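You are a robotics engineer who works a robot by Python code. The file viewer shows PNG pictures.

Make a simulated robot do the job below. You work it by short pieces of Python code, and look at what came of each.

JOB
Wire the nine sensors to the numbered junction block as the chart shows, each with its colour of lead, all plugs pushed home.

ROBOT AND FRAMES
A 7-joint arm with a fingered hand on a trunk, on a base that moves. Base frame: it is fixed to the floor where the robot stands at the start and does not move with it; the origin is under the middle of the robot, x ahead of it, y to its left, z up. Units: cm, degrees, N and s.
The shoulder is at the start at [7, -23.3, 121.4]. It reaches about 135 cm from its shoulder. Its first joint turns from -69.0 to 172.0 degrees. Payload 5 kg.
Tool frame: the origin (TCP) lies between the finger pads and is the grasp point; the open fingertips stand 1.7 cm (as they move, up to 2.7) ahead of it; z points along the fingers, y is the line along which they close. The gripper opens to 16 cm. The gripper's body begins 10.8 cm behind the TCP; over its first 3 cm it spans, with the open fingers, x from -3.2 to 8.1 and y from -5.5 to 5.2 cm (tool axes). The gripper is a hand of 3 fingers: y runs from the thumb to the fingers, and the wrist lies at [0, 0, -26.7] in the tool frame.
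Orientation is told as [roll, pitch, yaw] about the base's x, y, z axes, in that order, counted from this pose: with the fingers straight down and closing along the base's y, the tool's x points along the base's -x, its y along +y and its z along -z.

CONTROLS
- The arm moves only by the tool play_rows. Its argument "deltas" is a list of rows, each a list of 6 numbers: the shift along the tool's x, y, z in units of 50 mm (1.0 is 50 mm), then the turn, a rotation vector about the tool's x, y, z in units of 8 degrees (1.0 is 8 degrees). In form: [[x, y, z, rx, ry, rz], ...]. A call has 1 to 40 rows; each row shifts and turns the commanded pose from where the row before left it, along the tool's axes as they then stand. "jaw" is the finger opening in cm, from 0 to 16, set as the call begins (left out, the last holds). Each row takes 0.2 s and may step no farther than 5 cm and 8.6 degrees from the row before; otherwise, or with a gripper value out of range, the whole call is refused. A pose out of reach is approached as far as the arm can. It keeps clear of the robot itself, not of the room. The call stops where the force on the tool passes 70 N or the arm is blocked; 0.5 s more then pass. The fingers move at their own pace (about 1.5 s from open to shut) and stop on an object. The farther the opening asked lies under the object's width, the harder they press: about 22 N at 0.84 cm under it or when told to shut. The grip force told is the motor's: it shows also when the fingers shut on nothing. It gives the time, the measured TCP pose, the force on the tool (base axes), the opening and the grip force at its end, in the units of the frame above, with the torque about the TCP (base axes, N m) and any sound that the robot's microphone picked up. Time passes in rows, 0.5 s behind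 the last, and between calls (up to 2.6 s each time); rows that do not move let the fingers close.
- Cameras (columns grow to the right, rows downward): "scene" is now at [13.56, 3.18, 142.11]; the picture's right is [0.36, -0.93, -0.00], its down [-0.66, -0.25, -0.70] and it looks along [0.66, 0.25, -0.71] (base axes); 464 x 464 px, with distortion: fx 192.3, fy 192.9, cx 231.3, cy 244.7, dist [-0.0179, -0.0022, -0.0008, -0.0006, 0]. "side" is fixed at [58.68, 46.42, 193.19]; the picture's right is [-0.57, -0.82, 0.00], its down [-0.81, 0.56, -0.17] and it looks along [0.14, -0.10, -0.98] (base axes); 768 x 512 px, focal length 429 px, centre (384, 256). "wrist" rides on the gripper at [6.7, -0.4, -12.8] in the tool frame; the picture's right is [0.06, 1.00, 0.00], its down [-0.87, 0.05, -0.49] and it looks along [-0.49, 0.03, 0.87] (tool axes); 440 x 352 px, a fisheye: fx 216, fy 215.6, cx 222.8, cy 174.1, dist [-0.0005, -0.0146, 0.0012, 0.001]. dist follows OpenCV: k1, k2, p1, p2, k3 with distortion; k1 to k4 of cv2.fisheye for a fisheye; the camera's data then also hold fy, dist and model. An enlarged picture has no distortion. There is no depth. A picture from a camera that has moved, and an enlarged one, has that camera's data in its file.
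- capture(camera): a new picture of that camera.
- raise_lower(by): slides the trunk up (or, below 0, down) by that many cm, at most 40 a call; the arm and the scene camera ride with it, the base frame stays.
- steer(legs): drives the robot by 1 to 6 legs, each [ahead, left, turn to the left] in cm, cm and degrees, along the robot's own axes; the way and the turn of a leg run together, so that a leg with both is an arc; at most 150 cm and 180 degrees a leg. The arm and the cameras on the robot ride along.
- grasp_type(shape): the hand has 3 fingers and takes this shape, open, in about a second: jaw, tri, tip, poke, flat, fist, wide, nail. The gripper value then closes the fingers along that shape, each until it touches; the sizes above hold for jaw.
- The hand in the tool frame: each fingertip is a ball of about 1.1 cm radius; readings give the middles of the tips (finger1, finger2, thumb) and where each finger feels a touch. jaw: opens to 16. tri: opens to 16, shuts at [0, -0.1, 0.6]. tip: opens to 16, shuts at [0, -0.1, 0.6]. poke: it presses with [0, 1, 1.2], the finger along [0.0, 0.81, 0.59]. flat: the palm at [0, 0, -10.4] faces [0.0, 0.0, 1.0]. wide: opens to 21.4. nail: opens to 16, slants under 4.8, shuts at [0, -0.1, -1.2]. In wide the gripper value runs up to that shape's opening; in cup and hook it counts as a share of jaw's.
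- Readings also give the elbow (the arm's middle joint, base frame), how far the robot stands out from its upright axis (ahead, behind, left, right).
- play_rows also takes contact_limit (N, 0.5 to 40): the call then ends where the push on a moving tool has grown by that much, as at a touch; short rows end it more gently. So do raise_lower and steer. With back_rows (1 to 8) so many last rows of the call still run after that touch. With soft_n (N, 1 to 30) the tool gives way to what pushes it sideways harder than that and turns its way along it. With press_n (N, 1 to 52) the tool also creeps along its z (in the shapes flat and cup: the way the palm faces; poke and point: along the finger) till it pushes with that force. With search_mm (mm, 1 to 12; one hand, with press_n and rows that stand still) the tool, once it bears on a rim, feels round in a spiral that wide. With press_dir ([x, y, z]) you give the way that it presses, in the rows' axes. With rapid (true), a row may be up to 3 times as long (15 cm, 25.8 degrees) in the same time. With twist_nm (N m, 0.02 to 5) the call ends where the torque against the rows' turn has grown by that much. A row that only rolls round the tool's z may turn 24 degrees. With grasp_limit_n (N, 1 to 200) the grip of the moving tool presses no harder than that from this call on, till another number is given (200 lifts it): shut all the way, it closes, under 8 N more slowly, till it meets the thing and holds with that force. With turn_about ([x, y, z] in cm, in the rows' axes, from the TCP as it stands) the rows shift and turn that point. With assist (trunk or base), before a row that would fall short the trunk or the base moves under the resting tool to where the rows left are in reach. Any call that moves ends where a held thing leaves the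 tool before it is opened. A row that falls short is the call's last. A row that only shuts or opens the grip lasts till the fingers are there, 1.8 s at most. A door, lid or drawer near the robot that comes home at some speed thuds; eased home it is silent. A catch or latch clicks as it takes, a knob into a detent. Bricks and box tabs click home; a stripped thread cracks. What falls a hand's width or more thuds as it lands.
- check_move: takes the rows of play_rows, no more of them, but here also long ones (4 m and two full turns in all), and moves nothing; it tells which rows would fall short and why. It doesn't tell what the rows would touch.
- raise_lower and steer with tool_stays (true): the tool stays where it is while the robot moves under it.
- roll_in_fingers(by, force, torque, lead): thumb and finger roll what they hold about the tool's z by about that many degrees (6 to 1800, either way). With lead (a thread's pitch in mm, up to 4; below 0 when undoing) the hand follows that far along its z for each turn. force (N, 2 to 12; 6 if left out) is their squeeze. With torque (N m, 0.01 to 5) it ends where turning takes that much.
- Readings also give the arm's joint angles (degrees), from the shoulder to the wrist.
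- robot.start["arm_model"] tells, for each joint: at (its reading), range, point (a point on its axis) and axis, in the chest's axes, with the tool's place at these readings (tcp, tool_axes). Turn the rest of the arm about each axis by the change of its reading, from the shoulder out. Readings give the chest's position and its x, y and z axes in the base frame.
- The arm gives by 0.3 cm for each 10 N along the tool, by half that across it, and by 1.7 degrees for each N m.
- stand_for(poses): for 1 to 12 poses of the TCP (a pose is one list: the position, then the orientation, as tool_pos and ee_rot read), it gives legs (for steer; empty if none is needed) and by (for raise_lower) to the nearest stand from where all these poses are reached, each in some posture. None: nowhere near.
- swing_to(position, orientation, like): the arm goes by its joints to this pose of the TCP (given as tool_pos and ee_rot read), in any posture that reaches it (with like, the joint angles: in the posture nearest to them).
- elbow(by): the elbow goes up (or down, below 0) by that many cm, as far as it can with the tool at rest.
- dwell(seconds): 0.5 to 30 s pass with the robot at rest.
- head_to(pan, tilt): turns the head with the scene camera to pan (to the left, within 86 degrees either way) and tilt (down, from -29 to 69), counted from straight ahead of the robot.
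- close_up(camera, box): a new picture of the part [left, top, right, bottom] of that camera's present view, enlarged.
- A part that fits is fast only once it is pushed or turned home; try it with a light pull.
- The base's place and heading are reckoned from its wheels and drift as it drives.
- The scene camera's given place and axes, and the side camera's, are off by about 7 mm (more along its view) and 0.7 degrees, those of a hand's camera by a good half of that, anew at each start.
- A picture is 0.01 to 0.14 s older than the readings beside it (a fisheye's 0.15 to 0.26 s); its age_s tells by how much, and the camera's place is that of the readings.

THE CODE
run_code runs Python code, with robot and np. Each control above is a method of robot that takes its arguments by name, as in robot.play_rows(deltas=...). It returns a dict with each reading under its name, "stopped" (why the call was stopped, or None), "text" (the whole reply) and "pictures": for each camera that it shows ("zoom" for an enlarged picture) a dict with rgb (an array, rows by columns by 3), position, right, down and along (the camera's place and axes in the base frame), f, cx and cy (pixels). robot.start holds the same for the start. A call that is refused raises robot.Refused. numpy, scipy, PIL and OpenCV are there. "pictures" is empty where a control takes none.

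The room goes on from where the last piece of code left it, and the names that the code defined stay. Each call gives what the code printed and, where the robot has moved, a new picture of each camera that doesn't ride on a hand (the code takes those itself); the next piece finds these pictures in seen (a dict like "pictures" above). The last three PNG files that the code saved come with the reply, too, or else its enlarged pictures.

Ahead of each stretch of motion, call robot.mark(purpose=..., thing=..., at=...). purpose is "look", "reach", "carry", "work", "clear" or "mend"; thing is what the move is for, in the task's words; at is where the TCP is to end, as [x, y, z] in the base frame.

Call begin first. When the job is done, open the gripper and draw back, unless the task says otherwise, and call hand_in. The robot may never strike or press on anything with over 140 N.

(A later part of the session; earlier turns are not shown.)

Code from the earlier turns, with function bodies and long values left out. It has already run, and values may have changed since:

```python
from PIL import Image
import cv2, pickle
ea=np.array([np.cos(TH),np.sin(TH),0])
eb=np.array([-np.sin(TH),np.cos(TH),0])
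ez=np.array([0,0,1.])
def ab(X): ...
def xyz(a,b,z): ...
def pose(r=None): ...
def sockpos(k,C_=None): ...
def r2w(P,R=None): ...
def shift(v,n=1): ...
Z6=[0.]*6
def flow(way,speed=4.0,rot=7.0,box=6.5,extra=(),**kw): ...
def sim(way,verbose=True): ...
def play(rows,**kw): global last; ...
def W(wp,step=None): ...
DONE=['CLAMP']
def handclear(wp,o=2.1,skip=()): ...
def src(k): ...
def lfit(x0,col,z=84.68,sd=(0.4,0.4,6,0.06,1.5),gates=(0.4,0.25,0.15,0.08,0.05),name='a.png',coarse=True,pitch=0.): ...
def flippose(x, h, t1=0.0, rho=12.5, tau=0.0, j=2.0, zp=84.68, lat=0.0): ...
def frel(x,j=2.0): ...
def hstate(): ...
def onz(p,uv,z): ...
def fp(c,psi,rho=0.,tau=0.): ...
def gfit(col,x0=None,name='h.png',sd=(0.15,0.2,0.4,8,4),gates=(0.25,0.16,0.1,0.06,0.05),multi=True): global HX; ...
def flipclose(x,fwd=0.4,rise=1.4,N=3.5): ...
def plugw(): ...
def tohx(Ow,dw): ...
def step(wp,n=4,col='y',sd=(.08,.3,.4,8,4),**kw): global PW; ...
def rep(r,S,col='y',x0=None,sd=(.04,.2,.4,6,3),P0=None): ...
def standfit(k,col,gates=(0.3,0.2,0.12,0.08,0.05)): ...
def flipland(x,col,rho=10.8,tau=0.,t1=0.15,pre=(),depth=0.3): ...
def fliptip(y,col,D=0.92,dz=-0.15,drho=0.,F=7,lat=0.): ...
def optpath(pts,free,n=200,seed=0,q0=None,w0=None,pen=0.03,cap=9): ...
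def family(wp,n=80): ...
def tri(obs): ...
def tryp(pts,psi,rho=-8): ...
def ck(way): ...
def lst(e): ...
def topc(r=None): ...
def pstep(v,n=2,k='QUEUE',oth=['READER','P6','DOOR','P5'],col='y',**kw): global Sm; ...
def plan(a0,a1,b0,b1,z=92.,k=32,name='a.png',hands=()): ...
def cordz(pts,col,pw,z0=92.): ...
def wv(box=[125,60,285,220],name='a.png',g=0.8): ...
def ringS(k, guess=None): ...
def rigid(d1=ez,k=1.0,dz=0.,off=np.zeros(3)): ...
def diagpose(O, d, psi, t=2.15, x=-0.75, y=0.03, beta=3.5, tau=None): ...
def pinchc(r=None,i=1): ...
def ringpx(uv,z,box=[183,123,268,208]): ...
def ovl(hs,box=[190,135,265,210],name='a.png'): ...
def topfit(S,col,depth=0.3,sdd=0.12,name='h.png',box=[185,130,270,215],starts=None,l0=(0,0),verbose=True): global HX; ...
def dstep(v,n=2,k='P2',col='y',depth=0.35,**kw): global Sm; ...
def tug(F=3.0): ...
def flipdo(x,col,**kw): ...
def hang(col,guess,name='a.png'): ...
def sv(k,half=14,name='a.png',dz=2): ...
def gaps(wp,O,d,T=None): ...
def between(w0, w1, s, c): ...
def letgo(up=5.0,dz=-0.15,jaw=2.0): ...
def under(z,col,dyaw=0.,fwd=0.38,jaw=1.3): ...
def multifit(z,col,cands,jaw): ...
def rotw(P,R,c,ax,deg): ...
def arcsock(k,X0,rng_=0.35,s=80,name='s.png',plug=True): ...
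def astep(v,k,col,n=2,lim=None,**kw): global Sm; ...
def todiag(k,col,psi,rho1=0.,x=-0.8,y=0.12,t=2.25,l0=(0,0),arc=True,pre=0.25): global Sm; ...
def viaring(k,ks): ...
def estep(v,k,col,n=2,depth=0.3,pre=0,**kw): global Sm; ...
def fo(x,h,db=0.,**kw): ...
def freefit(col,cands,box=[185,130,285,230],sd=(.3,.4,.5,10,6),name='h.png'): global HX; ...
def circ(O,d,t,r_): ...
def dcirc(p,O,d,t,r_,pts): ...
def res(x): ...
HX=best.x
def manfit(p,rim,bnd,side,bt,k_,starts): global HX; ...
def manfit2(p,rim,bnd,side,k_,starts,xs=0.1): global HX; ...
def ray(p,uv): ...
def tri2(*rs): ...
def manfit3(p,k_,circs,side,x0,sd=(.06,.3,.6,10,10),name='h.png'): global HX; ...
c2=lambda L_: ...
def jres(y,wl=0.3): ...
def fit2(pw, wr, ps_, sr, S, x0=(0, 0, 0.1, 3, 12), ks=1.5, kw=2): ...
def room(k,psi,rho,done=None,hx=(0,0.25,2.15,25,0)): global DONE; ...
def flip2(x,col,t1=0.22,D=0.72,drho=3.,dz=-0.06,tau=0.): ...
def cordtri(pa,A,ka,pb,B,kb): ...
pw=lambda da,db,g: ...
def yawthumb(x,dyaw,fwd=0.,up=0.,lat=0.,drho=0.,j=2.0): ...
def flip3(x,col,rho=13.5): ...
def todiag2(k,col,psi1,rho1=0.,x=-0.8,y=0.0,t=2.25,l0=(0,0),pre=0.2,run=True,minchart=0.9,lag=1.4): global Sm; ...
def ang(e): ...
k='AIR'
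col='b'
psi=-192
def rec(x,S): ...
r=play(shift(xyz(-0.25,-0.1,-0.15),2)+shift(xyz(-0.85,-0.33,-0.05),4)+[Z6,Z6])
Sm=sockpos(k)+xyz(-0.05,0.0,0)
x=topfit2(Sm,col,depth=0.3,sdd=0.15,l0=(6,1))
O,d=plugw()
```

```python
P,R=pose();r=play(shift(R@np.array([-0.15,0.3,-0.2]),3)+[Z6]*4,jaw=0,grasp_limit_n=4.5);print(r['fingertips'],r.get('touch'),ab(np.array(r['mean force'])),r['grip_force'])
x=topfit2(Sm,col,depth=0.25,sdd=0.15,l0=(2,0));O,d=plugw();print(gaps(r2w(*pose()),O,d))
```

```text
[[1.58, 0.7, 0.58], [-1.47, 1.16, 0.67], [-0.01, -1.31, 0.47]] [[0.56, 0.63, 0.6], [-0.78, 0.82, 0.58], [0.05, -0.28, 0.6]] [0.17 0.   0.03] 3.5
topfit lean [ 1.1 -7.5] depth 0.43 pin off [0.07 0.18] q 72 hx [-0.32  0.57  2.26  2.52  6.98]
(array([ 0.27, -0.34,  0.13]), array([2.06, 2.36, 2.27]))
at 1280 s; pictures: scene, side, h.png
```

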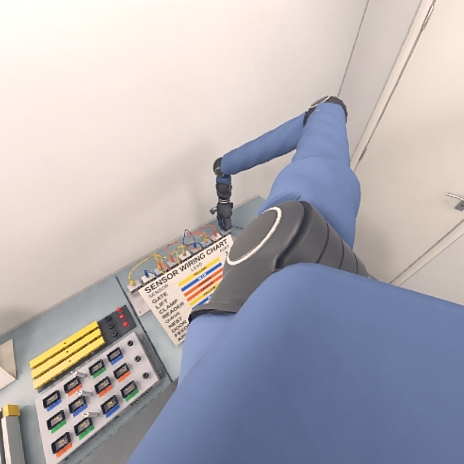

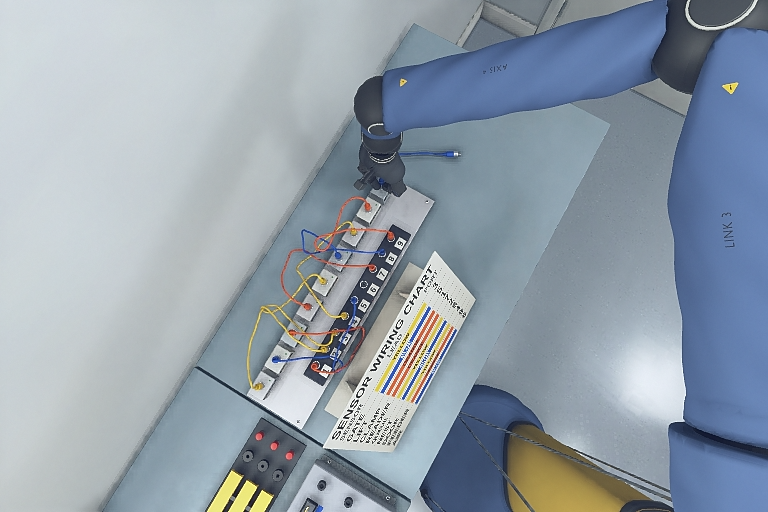

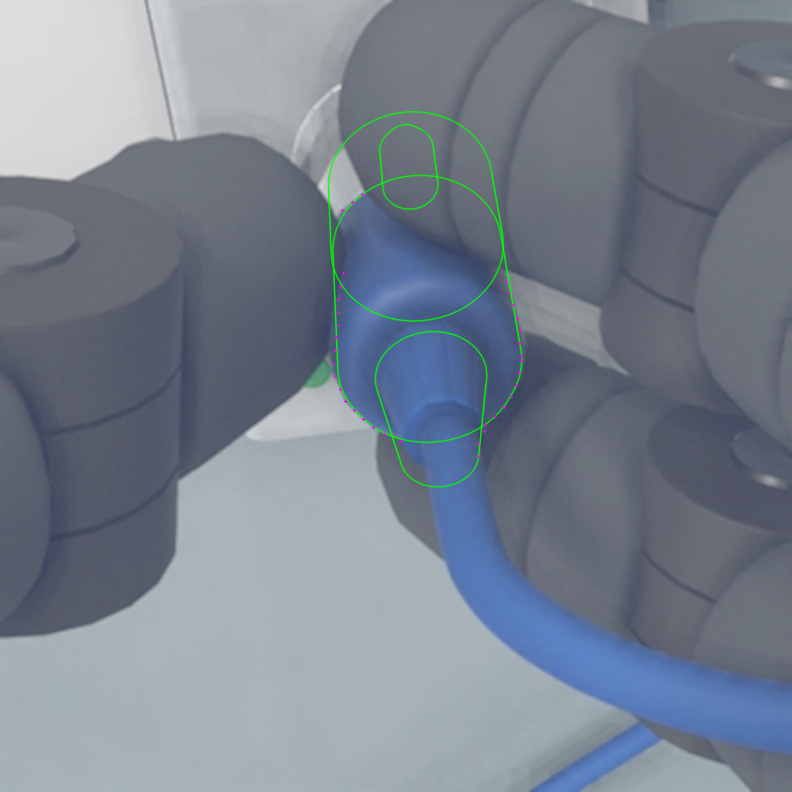

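```python
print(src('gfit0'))
gfit('b',x0=[-0.05,0.48,2.2,2,0],sd=(.06,.1,.25,5,5));print(hstate(),ab(Sm))
```

```text
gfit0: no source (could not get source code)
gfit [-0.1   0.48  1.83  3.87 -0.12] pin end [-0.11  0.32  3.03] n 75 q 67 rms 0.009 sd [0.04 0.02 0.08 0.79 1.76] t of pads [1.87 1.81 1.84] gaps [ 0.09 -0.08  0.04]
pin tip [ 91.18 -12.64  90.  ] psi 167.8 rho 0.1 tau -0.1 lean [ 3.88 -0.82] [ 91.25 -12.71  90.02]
at 1280 s; pictures: h.png
```

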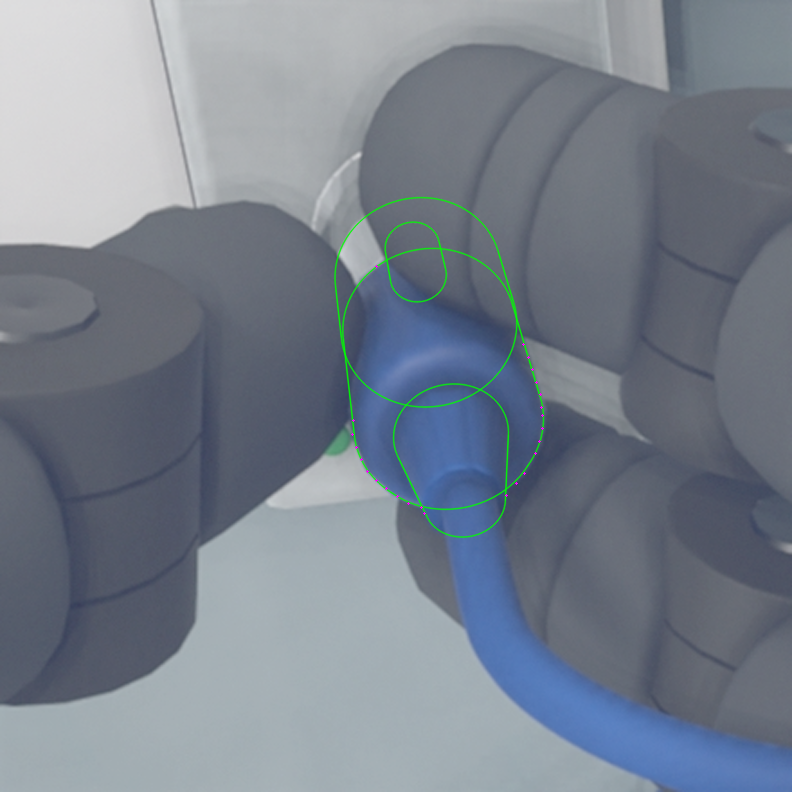

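```python
robot.mark(purpose='work',thing='press the blue plug into AIR',at=[float(v) for v in pose()[0]-0.5*ez])
r=play([Z6]+shift(-0.5*ez-0.1*ea,4)+[Z6,Z6],jaw=0,grasp_limit_n=6.2)
rep(r,Sm,col);print(r['fingertips'])
```

```text
heard None None F [ 0.08 -0.16  3.93] z 93.04 hx [-0.12  0.57  1.74  4.24 -0.18] pin [-0.17  0.01 -0.21] lean [ 4.2 -0.8] tips y [0.49, 1.16, -1.09] g 6.6 th [-0.01, -0.14, 0.47]
[[1.53, 0.49, 0.59], [-1.47, 1.16, 0.67], [0.0, -1.09, 0.57]]
at 1281 s; pictures: scene, side, h.png
```

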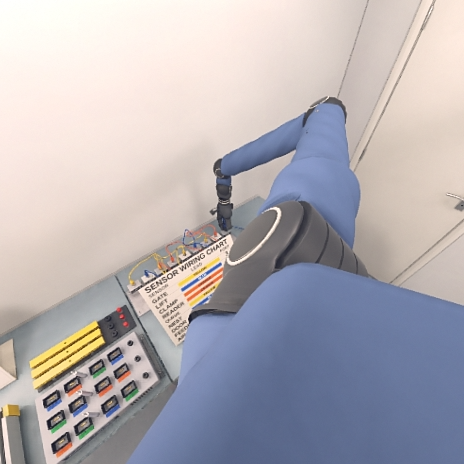

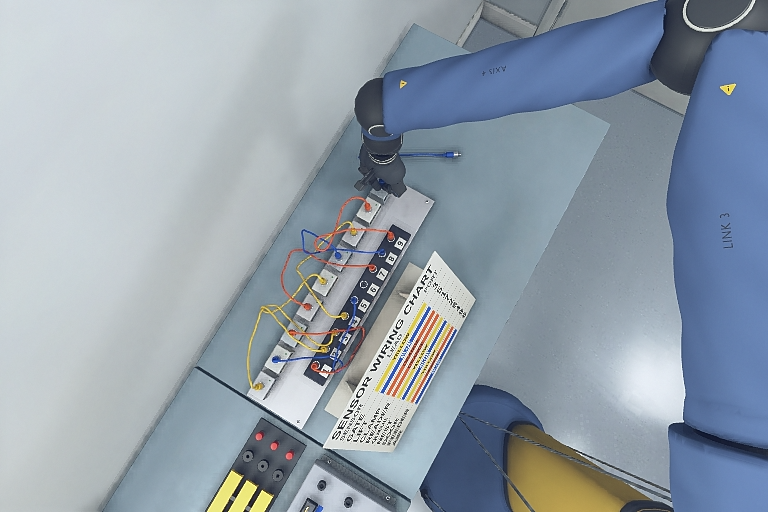

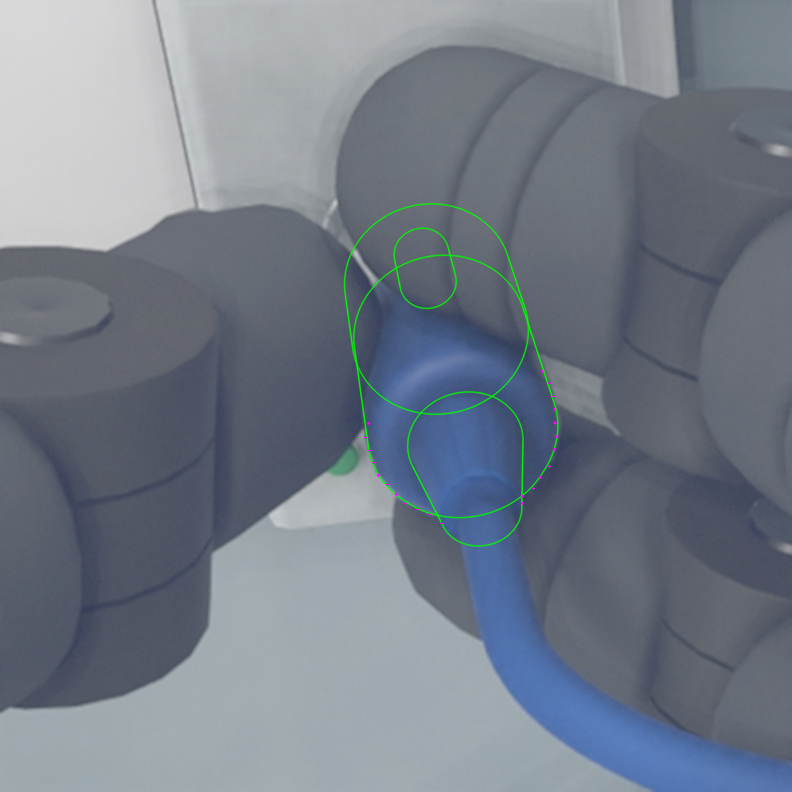

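```python
r=play(shift(-0.33*ez-0.03*ea,3)+[Z6,Z6],jaw=0,grasp_limit_n=6.6)
rep(r,Sm,col);print(r['fingertips'])
```

```text
heard None None F [-0.75 -0.37  8.18] z 92.71 hx [-0.12  0.66  1.7   4.54  0.29] pin [-0.09  0.15 -0.5 ] lean [ 4.4 -1.4] tips y [0.5, 1.16, -1.09] g 6.7 th [0.04, -0.15, 0.57]
[[1.49, 0.5, 0.56], [-1.47, 1.16, 0.67], [0.0, -1.09, 0.57]]
at 1282 s; pictures: scene, side, h.png
```

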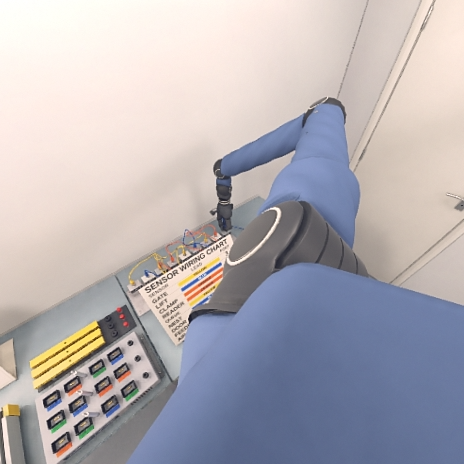

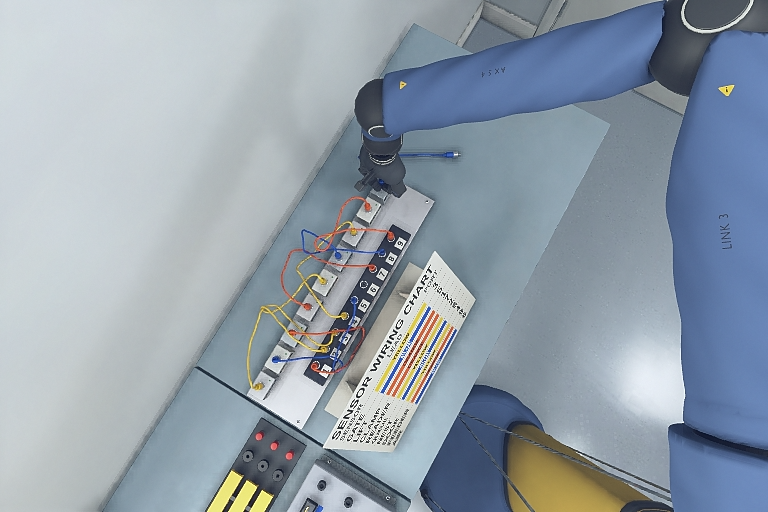

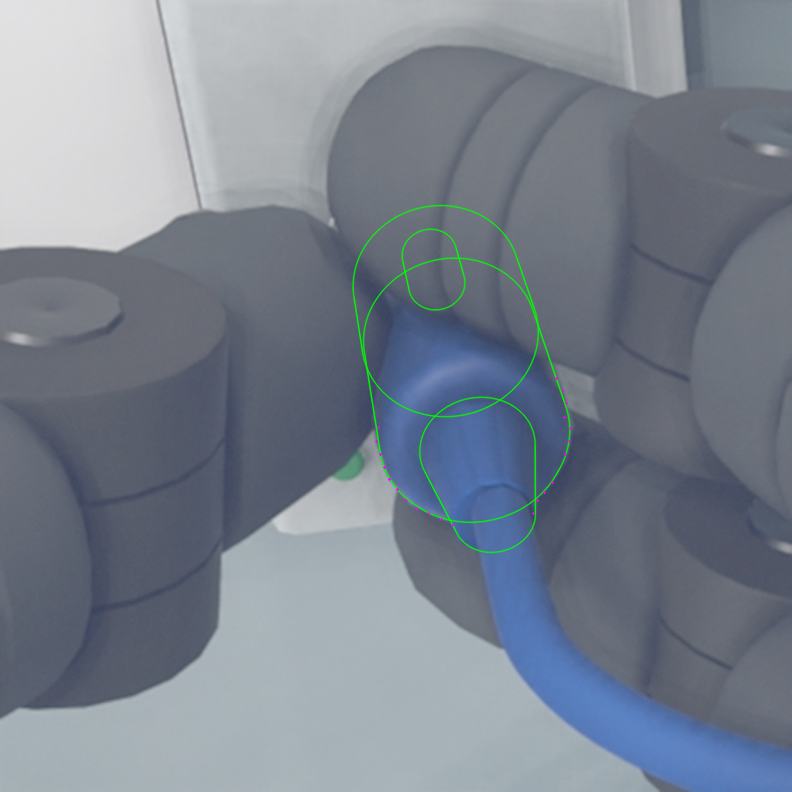

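```python
r=play(shift(-0.42*ez-0.06*ea,3)+[Z6,Z6],jaw=0,grasp_limit_n=7.0)
rep(r,Sm,col);print(r['fingertips'])
```

```text
heard None None F [-0.75  0.66 10.63] z 92.49 hx [-0.13  0.68  1.57  5.14  0.27] pin [-0.23 -0.02 -0.6 ] lean [ 4.9 -1.6] tips y [0.42, 1.15, -1.09] g 7.1 th [0.05, -0.12, 0.59]
[[1.56, 0.42, 0.51], [-1.52, 1.15, 0.73], [0.0, -1.09, 0.57]]
at 1284 s; pictures: scene, side, h.png
```

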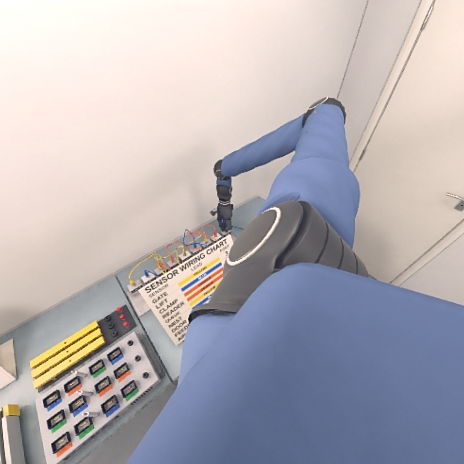

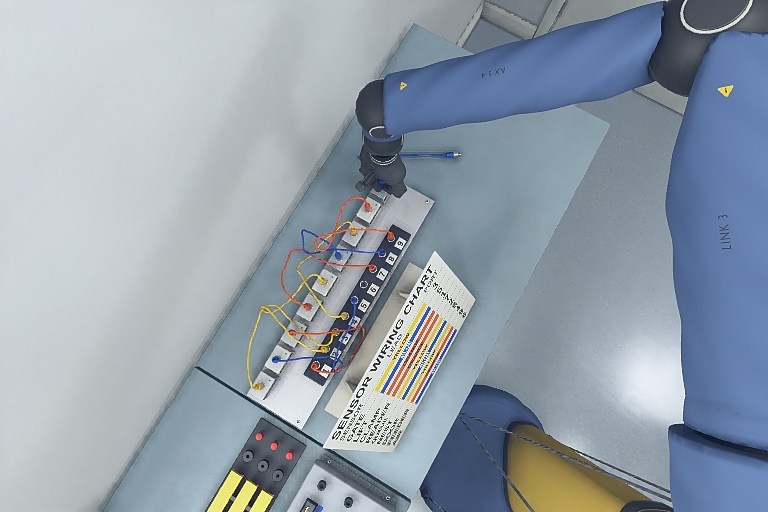

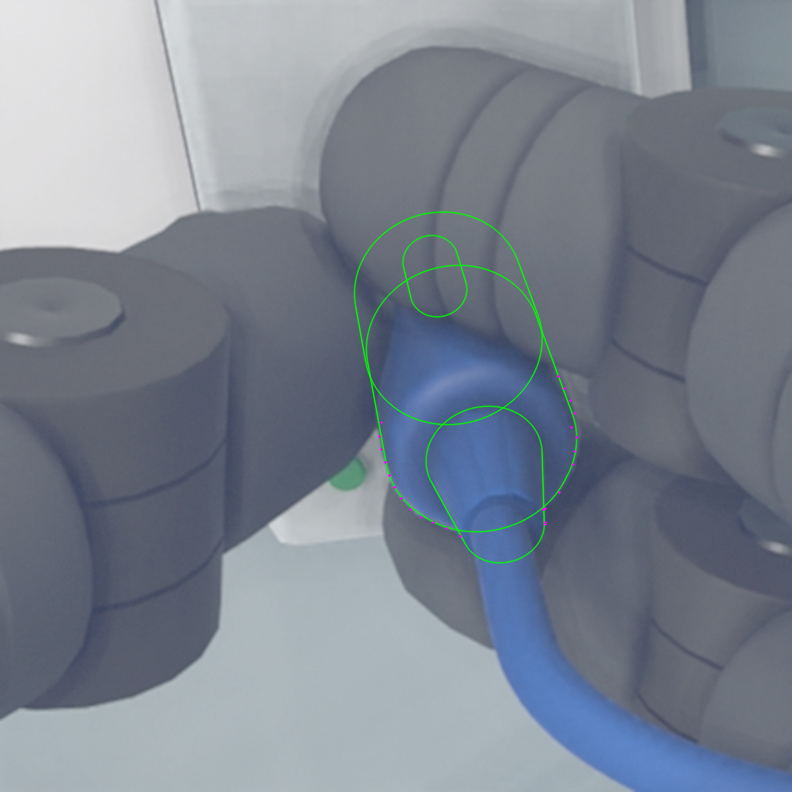

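```python
r=play(shift(-0.45*ez-0.04*ea,3)+[Z6,Z6],jaw=0,grasp_limit_n=7.4)
rep(r,Sm,col);print(r['fingertips'],r.get('touch'))
```

```text
heard snap None F [-1.85  0.   10.84] z 91.99 hx [-0.14  0.74  1.55  5.16  0.68] pin [-0.24 -0.05 -1.07] lean [ 4.8 -2. ] tips y [0.23, 1.1, -0.98] g 7.7 th [0.13, -0.14, 0.48]
[[1.5, 0.23, 0.35], [-1.42, 1.1, 0.55], [0.05, -0.98, 0.48]] [[0.72, 0.41, 0.8], [-0.77, 0.9, 0.59], [0.13, -0.14, 0.48]]
at 1285 s; pictures: scene, side, h.png
```

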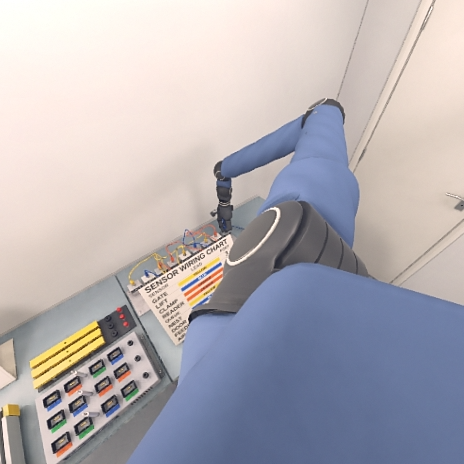

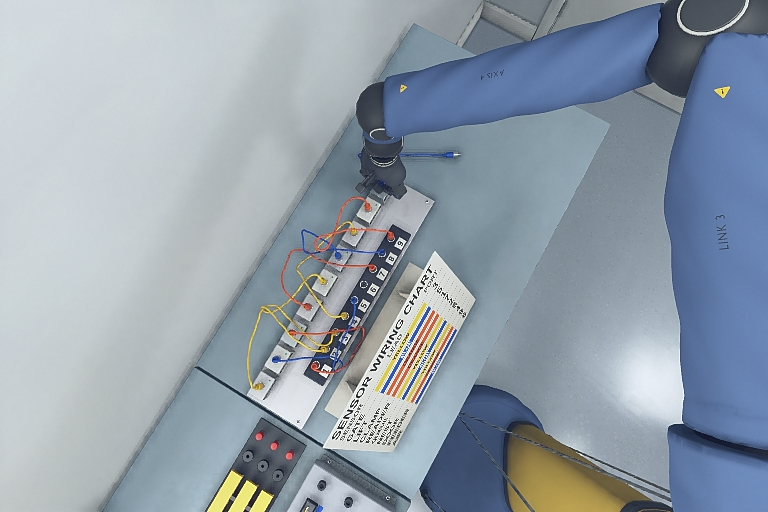

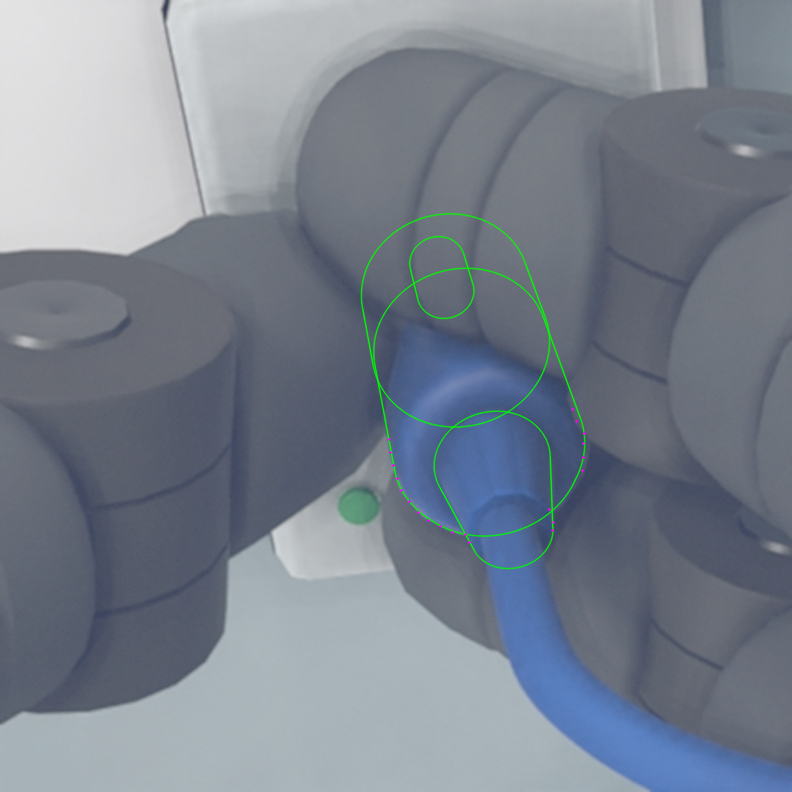

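```python
r=play(shift(1.0*ez-0.08*ea,5)+[Z6,Z6],jaw=0)
rep(r,Sm,col);print(r['fingertips'],r.get('touch'))
```

```text
heard None None F [-2.28 -0.42 -0.03] z 92.66 hx [-0.13  0.83  2.28  6.14  0.05] pin [-0.23  0.04 -1.13] lean [ 6.  -1.5] tips y [0.23, 0.87, -0.99] g 7.5 th [0.1, -0.08, 0.67]
[[1.52, 0.23, 0.54], [-1.43, 0.87, 0.62], [0.07, -0.99, 0.46]] [[0.79, 0.52, 0.17], [-0.65, 0.83, 0.61], [0.1, -0.08, 0.67]]
at 1286 s; pictures: scene, side, h.png
```

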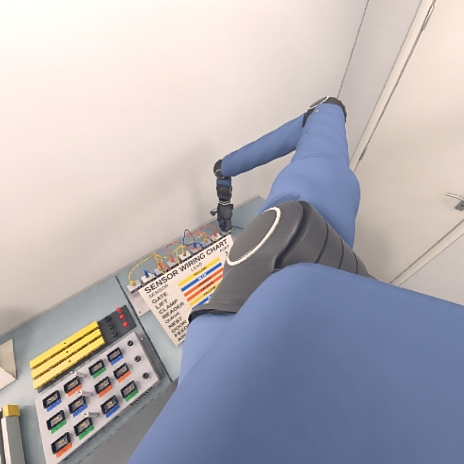

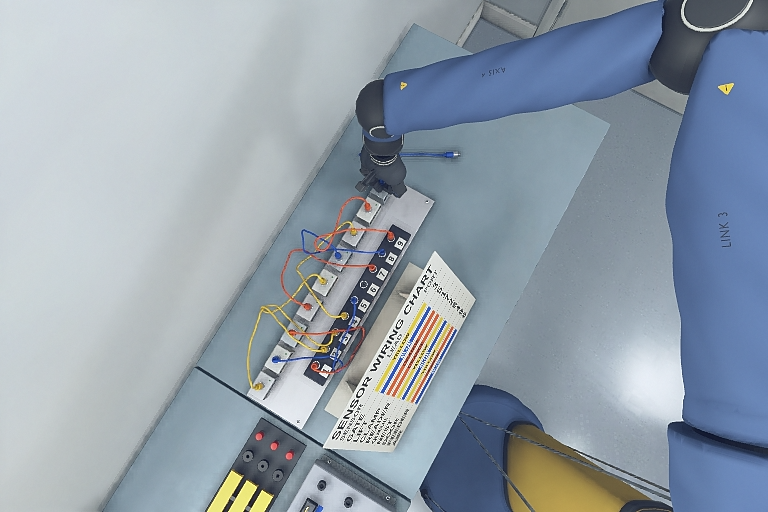

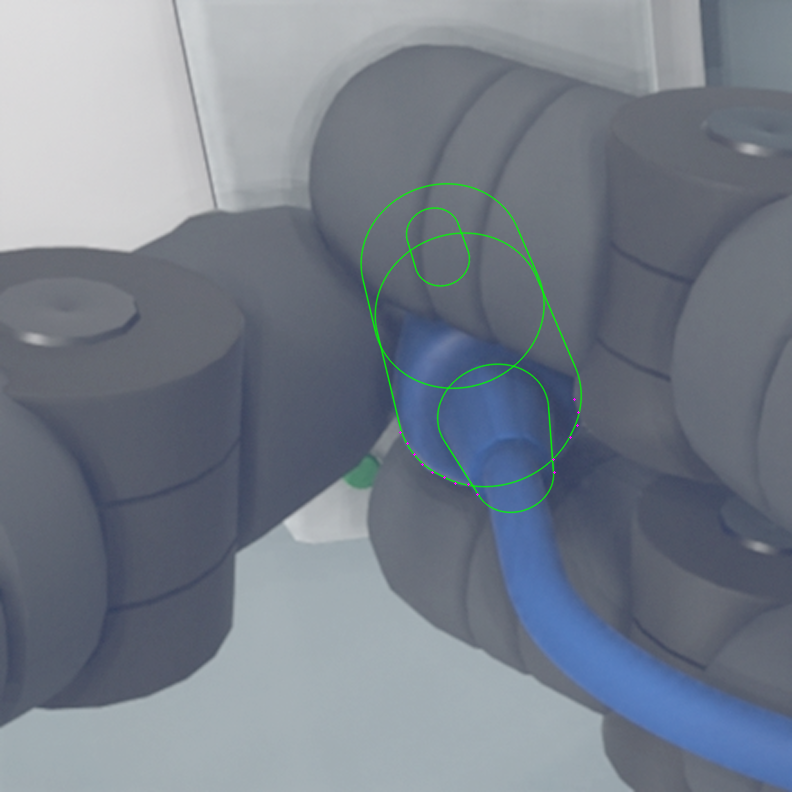

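```python
r=play(shift(0.8*ez-0.15*ea,4)+[Z6,Z6],jaw=0,contact_limit=4.5)
print(r['stopped'],r.get('heard'),ab(np.array(r.get('mean force') or r['ft_force'])),r['fingertips'],r.get('touch'),r['tool_pos'])
x=topfit2(Sm,col,depth=0.9,sdd=0.3,l0=(2,0))
```

```text
None None [-1.72 -0.53 -0.13] [[1.45, 0.31, 0.68], [-1.46, 0.64, 0.57], [0.01, -0.92, 0.43]] [[0.76, 0.63, 0.34], [-0.69, 0.75, 0.41], [0.24, 0.01, 0.56]] [87.52, 25.7, 93.4]
topfit lean [ 5.  -1.3] depth 0.88 pin off [-0.14  0.04] q 35 hx [-0.02  1.04  2.77  5.05 -0.  ]
at 1288 s; pictures: scene, side, h.png
```

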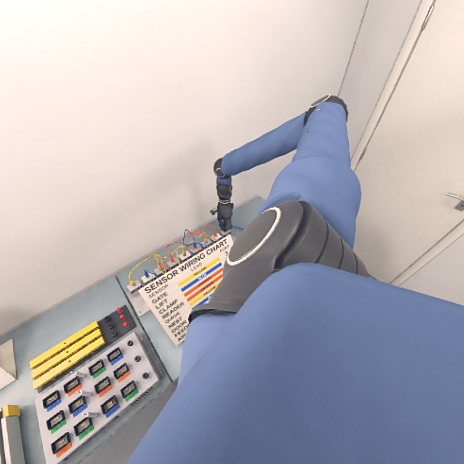

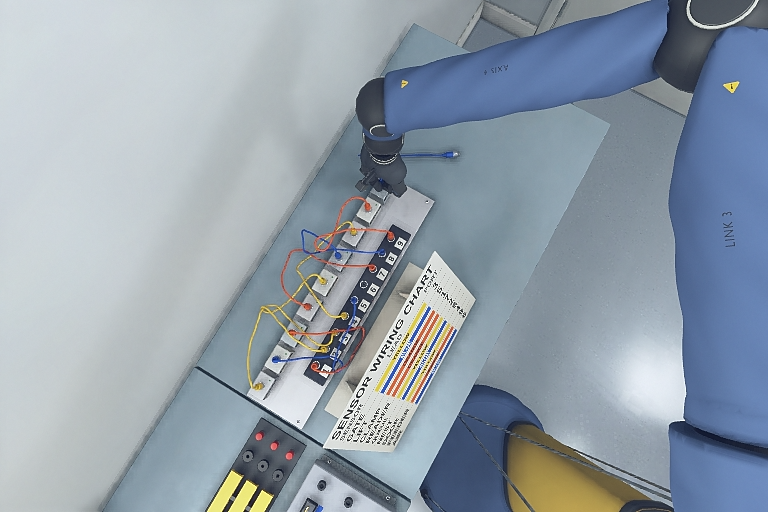

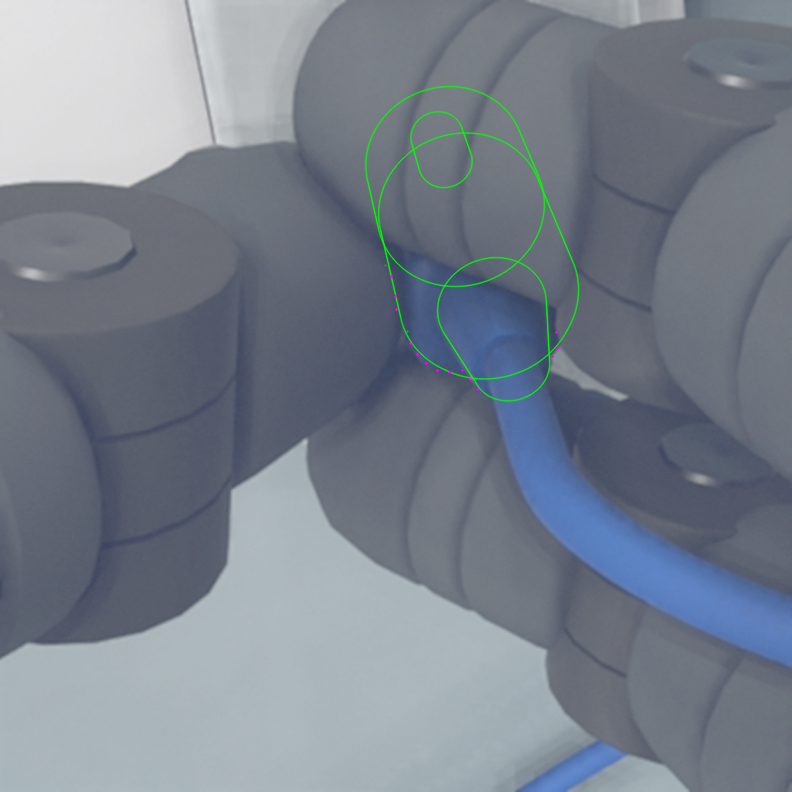

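```python
DONE.append('AIR')
robot.mark(purpose='clear',thing='blue plug in AIR',at=[float(v) for v in pose()[0]+8*ez])
r=play(shift(0.35*ez,1)+shift(0.5*ez+0.2*ea,1)+shift(1.2*ez+0.3*ea,2)+shift(6*ez,3),jaw=2.0,grasp_limit_n=6)
print(r['stopped'],r.get('heard'),ab(np.array(r['ft_force'])),r['fingertips'],r.get('touch'))
im=standfit('AIR','b');im2=standfit('FEEDER','o');im3=standfit('P9','o')
Image.fromarray(np.hstack([cv2.resize(i,(330,330)) for i in (im,im2,im3)])).save('b.png')
plan(72,104,-44,-12,z=84.6,k=26,name='a.png')
```

```text
None None [-0.13 -0.27 -0.5 ] [[1.53, 2.11, 0.67], [-1.55, 1.98, 0.63], [-0.05, -2.17, 0.45]] None
AIR ring q 0.17 face off [-0.07  0.04  0.  ] lean [3.7 0.7] q 132
FEEDER ring q 0.23 face off [-0.23  0.47 -0.06] lean [-2.9   2.32] q 105
P9 ring q 0.39 face off [-0.05  0.03  0.33] lean [ 2.92 -1.9 ] q 111
at 1290 s; pictures: scene, side, b.png, a.png
```

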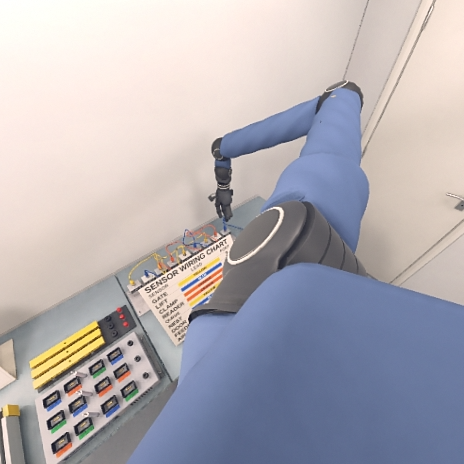

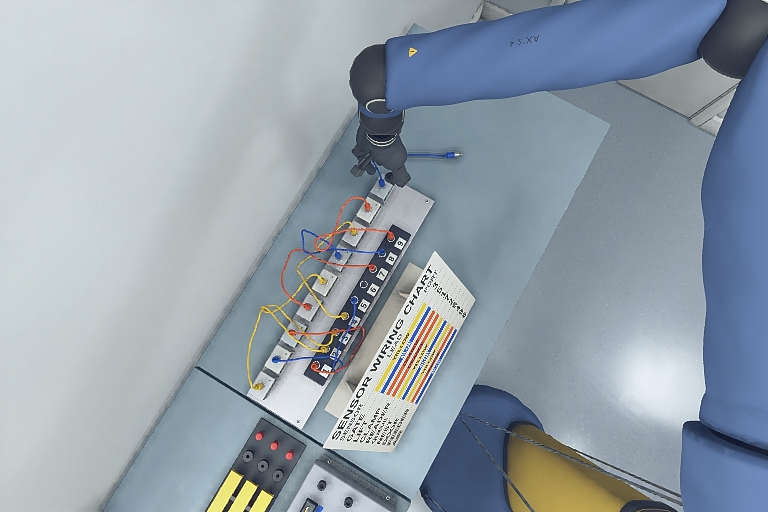

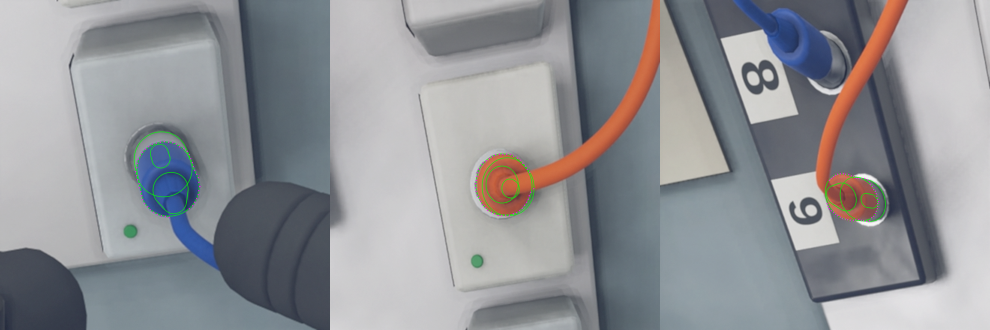

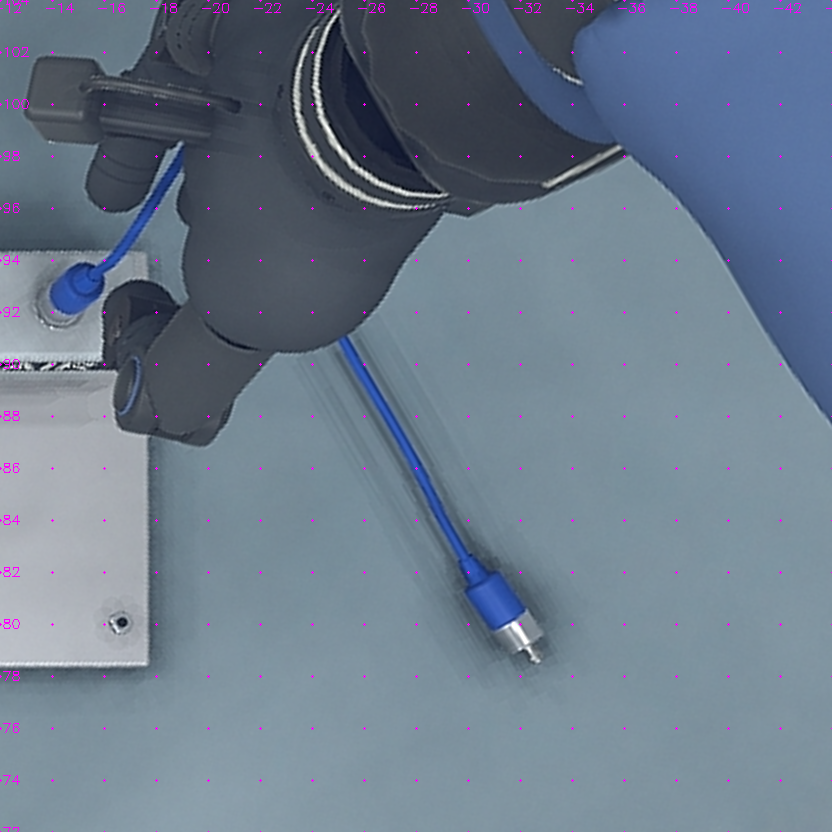

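```python
x3=lfit(np.r_[79.25,-32.1,-147,84.68,0],'b',z=84.68,sd=(.5,.5,6,.05,.3),name='b.png')
wh=flippose(x3,1.0,t1=0.2,rho=13.5)
way=[fp((88,-19,102.5),-180,1,0),fp((82.5,-28.5,96),-158,8,0),flippose(x3,3,t1=0.2,rho=13.5),wh]
m=sim(way);assert m[0]>5
for w in way: print(handclear(w,2.0))
robot.mark(purpose='reach',thing='other plug of the blue AIR lead',at=[float(v) for v in W(wh)[0]-1.1*ez])
r=flow([W(w) for w in way],speed=3.0,rot=7,box=3,extra=[Z6],jaw=2.0,grasp_limit_n=20)
x3=lfit(x3,'b',z=84.68,sd=(.5,.5,6,.05,.3));o=frel(x3)
```

```text
lfit [  79.23  -31.98 -143.98   84.67   -0.07] n 207 q 168 rms 0.014
    [ 88. -19. 103.] [ 38. 104. -68.  98. -60.   7. 115.] m 22 chart 18.0 wall 16.1
    [ 82. -29.  97.] [ 31. 103. -74.  90. -56.  11.  87.] m 25 chart 20.8 wall 17.8
    [ 81. -31.  90.] [ 27.  97. -74.  84. -57.   6.  72.] m 27 chart 24.8 wall 17.6
    [ 81. -31.  88.] [ 27.  95. -75.  83. -56.   6.  72.] m 28 chart 24.7 wall 17.6
sens 11.6 block 18.7 wall 16.3 table 17.5 plug 7.4 AIR
sens 11.7 block 20.7 wall 21.0 table 10.8 plug 12.0 AIR
sens 9.5 block 18.8 wall 20.6 table 3.5 plug 11.8 AIR
sens 9.2 block 18.4 wall 20.6 table 1.5 plug 11.8 AIR
rows 14
t 1293.1 stopped: None
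  tool_pos [86.88, 5.56, 87.41] | ee_rot [-13.5, 0.5, -28.8] | ft_force [0.0, -0.2, 0.8] | torque [-0.01, -0.03, -0.01] | opening 1.97 | grip_force 0.1 | fingertips [[1.53, 2.11, 0.67], [-1.55, 1.98, 0.63], [-0.05, -2.17, 0.45]] | joint angles [27.4, 95.3, -75.5, 82.3, -55.6, 6.5, 71.7] | elbow [62.7, 0.37, 153.47]
  * joints allow a turn about the tool's z of [100.0, -240.0]
   pinch ab [ 81.59 -31.23  86.91] psi 101.1 tilt -5.5 roll -15.2 elbow ab [ 57. -25. 153.] chart 25.0 wall 17.6
lfit [  79.04  -31.96 -144.06   84.65    0.22] n 198 q 167 rms 0.013
   t/lat/up  thumb [ 0.46 -0.19  2.76] f1 [4.56 1.34 1.75] f2 [ 4.6  -1.66  1.7 ]  yaw err 0.5
at 1293 s; pictures: scene, side, b.png, a.png
```

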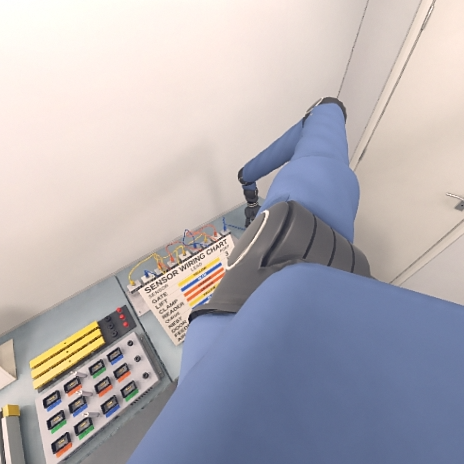

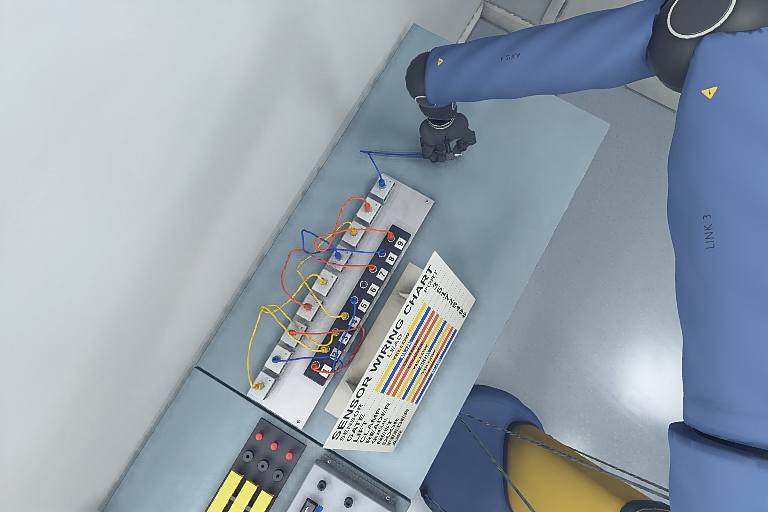

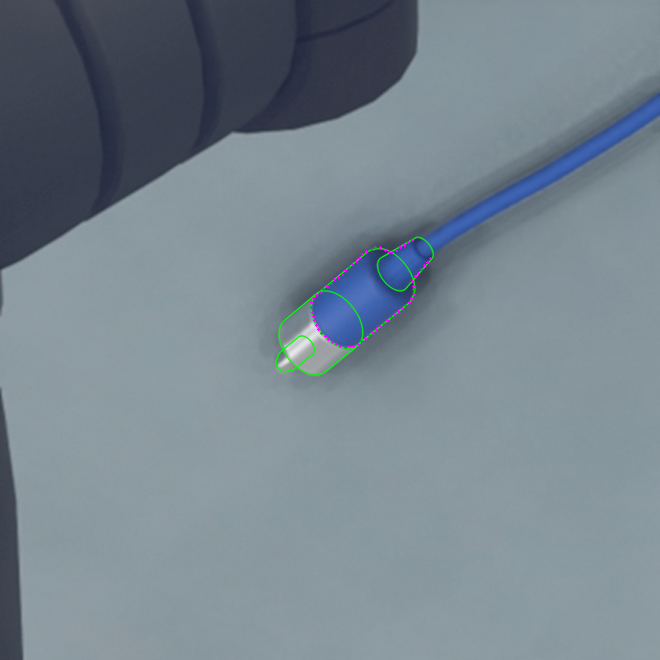

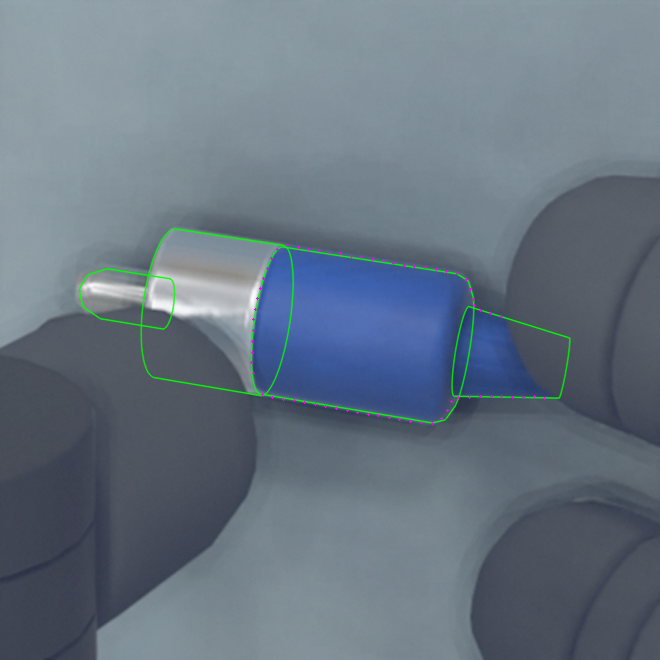

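```python
y,o,z=flip3(x3,'b')
```

```text
lfit [  78.86  -31.94 -144.89   84.66    2.36] n 185 q 152 rms 0.016
   t/lat/up  thumb [ 0.26 -0.13  2.11] f1 [4.38 1.43 1.23] f2 [ 4.45 -1.57  1.22]  yaw err 0.8
landed [ 0.34 -0.69  2.39]
   touch [None, None, array([ 79.24, -31.94,  85.41])] tips [array([ 81.63, -28.28,  85.29]), array([ 83.32, -30.86,  85.37]), array([ 79.2 , -31.95,  86.53])]
lfit [  79.02  -31.99 -145.23   84.66    2.37] n 191 q 152 rms 0.019
   t/lat/up  thumb [ 0.07 -0.02  1.8 ] f1 [4.19 1.53 0.91] f2 [ 4.25 -1.47  0.89]  yaw err 0.6
draw None F fwd -0.2 lat -0.2 up 8.6
   touch [None, None, array([ 78.79, -32.14,  85.52])] tips [array([ 80.95, -28.72,  85.22]), array([ 82.62, -31.31,  85.29]), array([ 78.5 , -32.36,  86.49])]
[0.8, -0.6, 7.8] [[1.53, 2.11, 0.67], [-1.55, 1.98, 0.63], [0.04, -2.29, 0.54]]
   touch [None, None, array([ 78.7 , -32.16,  85.6 ])] tips [array([ 80.94, -28.74,  85.2 ]), array([ 82.61, -31.33,  85.27]), array([ 78.33, -32.39,  86.41])]
lfit [  78.73  -32.13 -140.35   84.58  -32.94] n 163 q 147 rms 0.008
   t/lat/up  thumb [0.68 0.01 1.72] f1 [ 3.6   1.18 -1.48] f2 [ 3.41 -1.81 -1.38]  yaw err -4.7
at 1297 s; pictures: scene, side, b.png, a.png
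```

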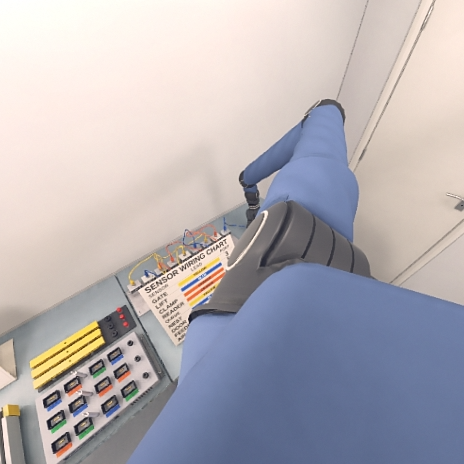

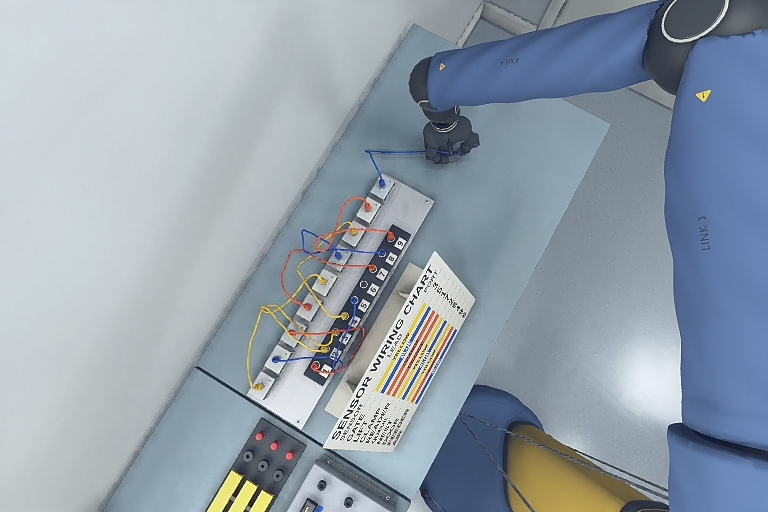

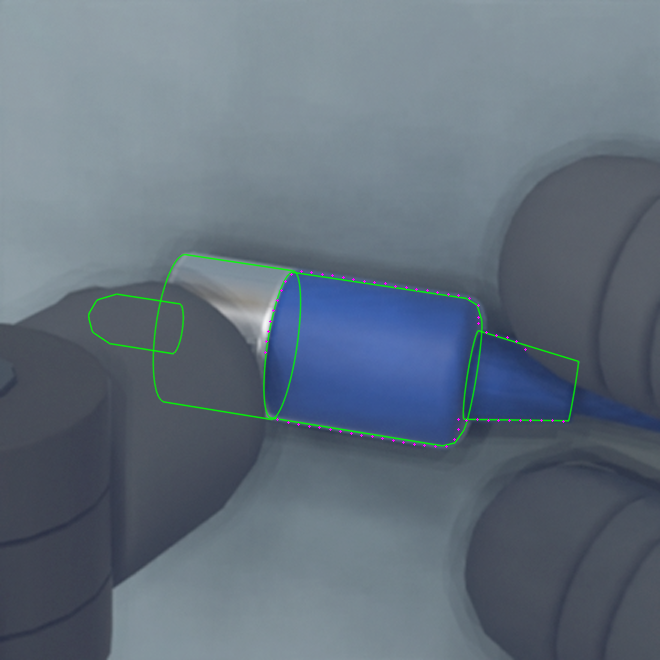

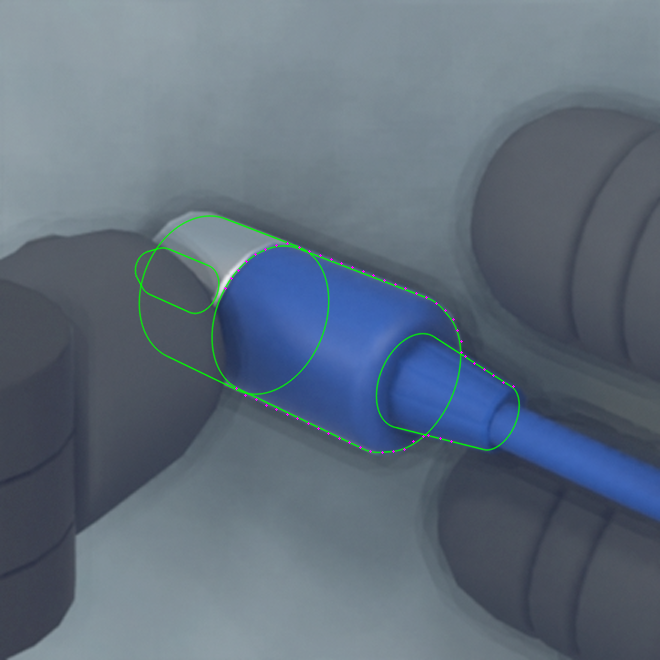

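```python
zz=z.copy();zz[2]=-144.6
r=flipclose(zz,fwd=0.48,rise=1.4)
r=play([Z6]);print(r['fingertips'],r['opening'],r['grip_force'],r.get('touch'))
gfit('b',x0=[0,0.1,2.2,26,0],sd=(.15,.25,.5,10,5));print(HX,hstate())
plan(76,108,-26,22,z=94,k=20,name='a.png')
```

```text
shut None [ 0.4   0.15 -0.6 ] 0.25 2.8 [[1.47, 0.56, 0.62], [-1.53, 0.47, 0.64], [-0.01, -1.83, 0.45]] [[0.71, 0.3, 0.46], [-0.75, 0.21, 0.46], [0.01, -0.96, 0.89]]
[[1.47, 0.56, 0.62], [-1.53, 0.47, 0.64], [-0.01, -1.83, 0.45]] 0.25 3.6 [[0.65, 0.35, 0.54], [-0.76, 0.12, 0.55], [-0.05, -0.93, 0.93]]
gfit [ 0.    0.14  2.15 22.9  -3.19] pin end [-0.15 -0.93  3.13] n 79 q 72 rms 0.008 sd [0.05 0.05 0.11 1.49 1.18] t of pads [2.38 2.16 1.53] gaps [-0.1  -0.04  0.11]
[ 0.    0.14  2.15 22.9  -3.19] pin tip [ 78.69 -32.34  84.51] psi -145.1 rho 14.1 tau 0.2 lean [26.31 22.46]
at 1299 s; pictures: scene, side, h.png, a.png
```

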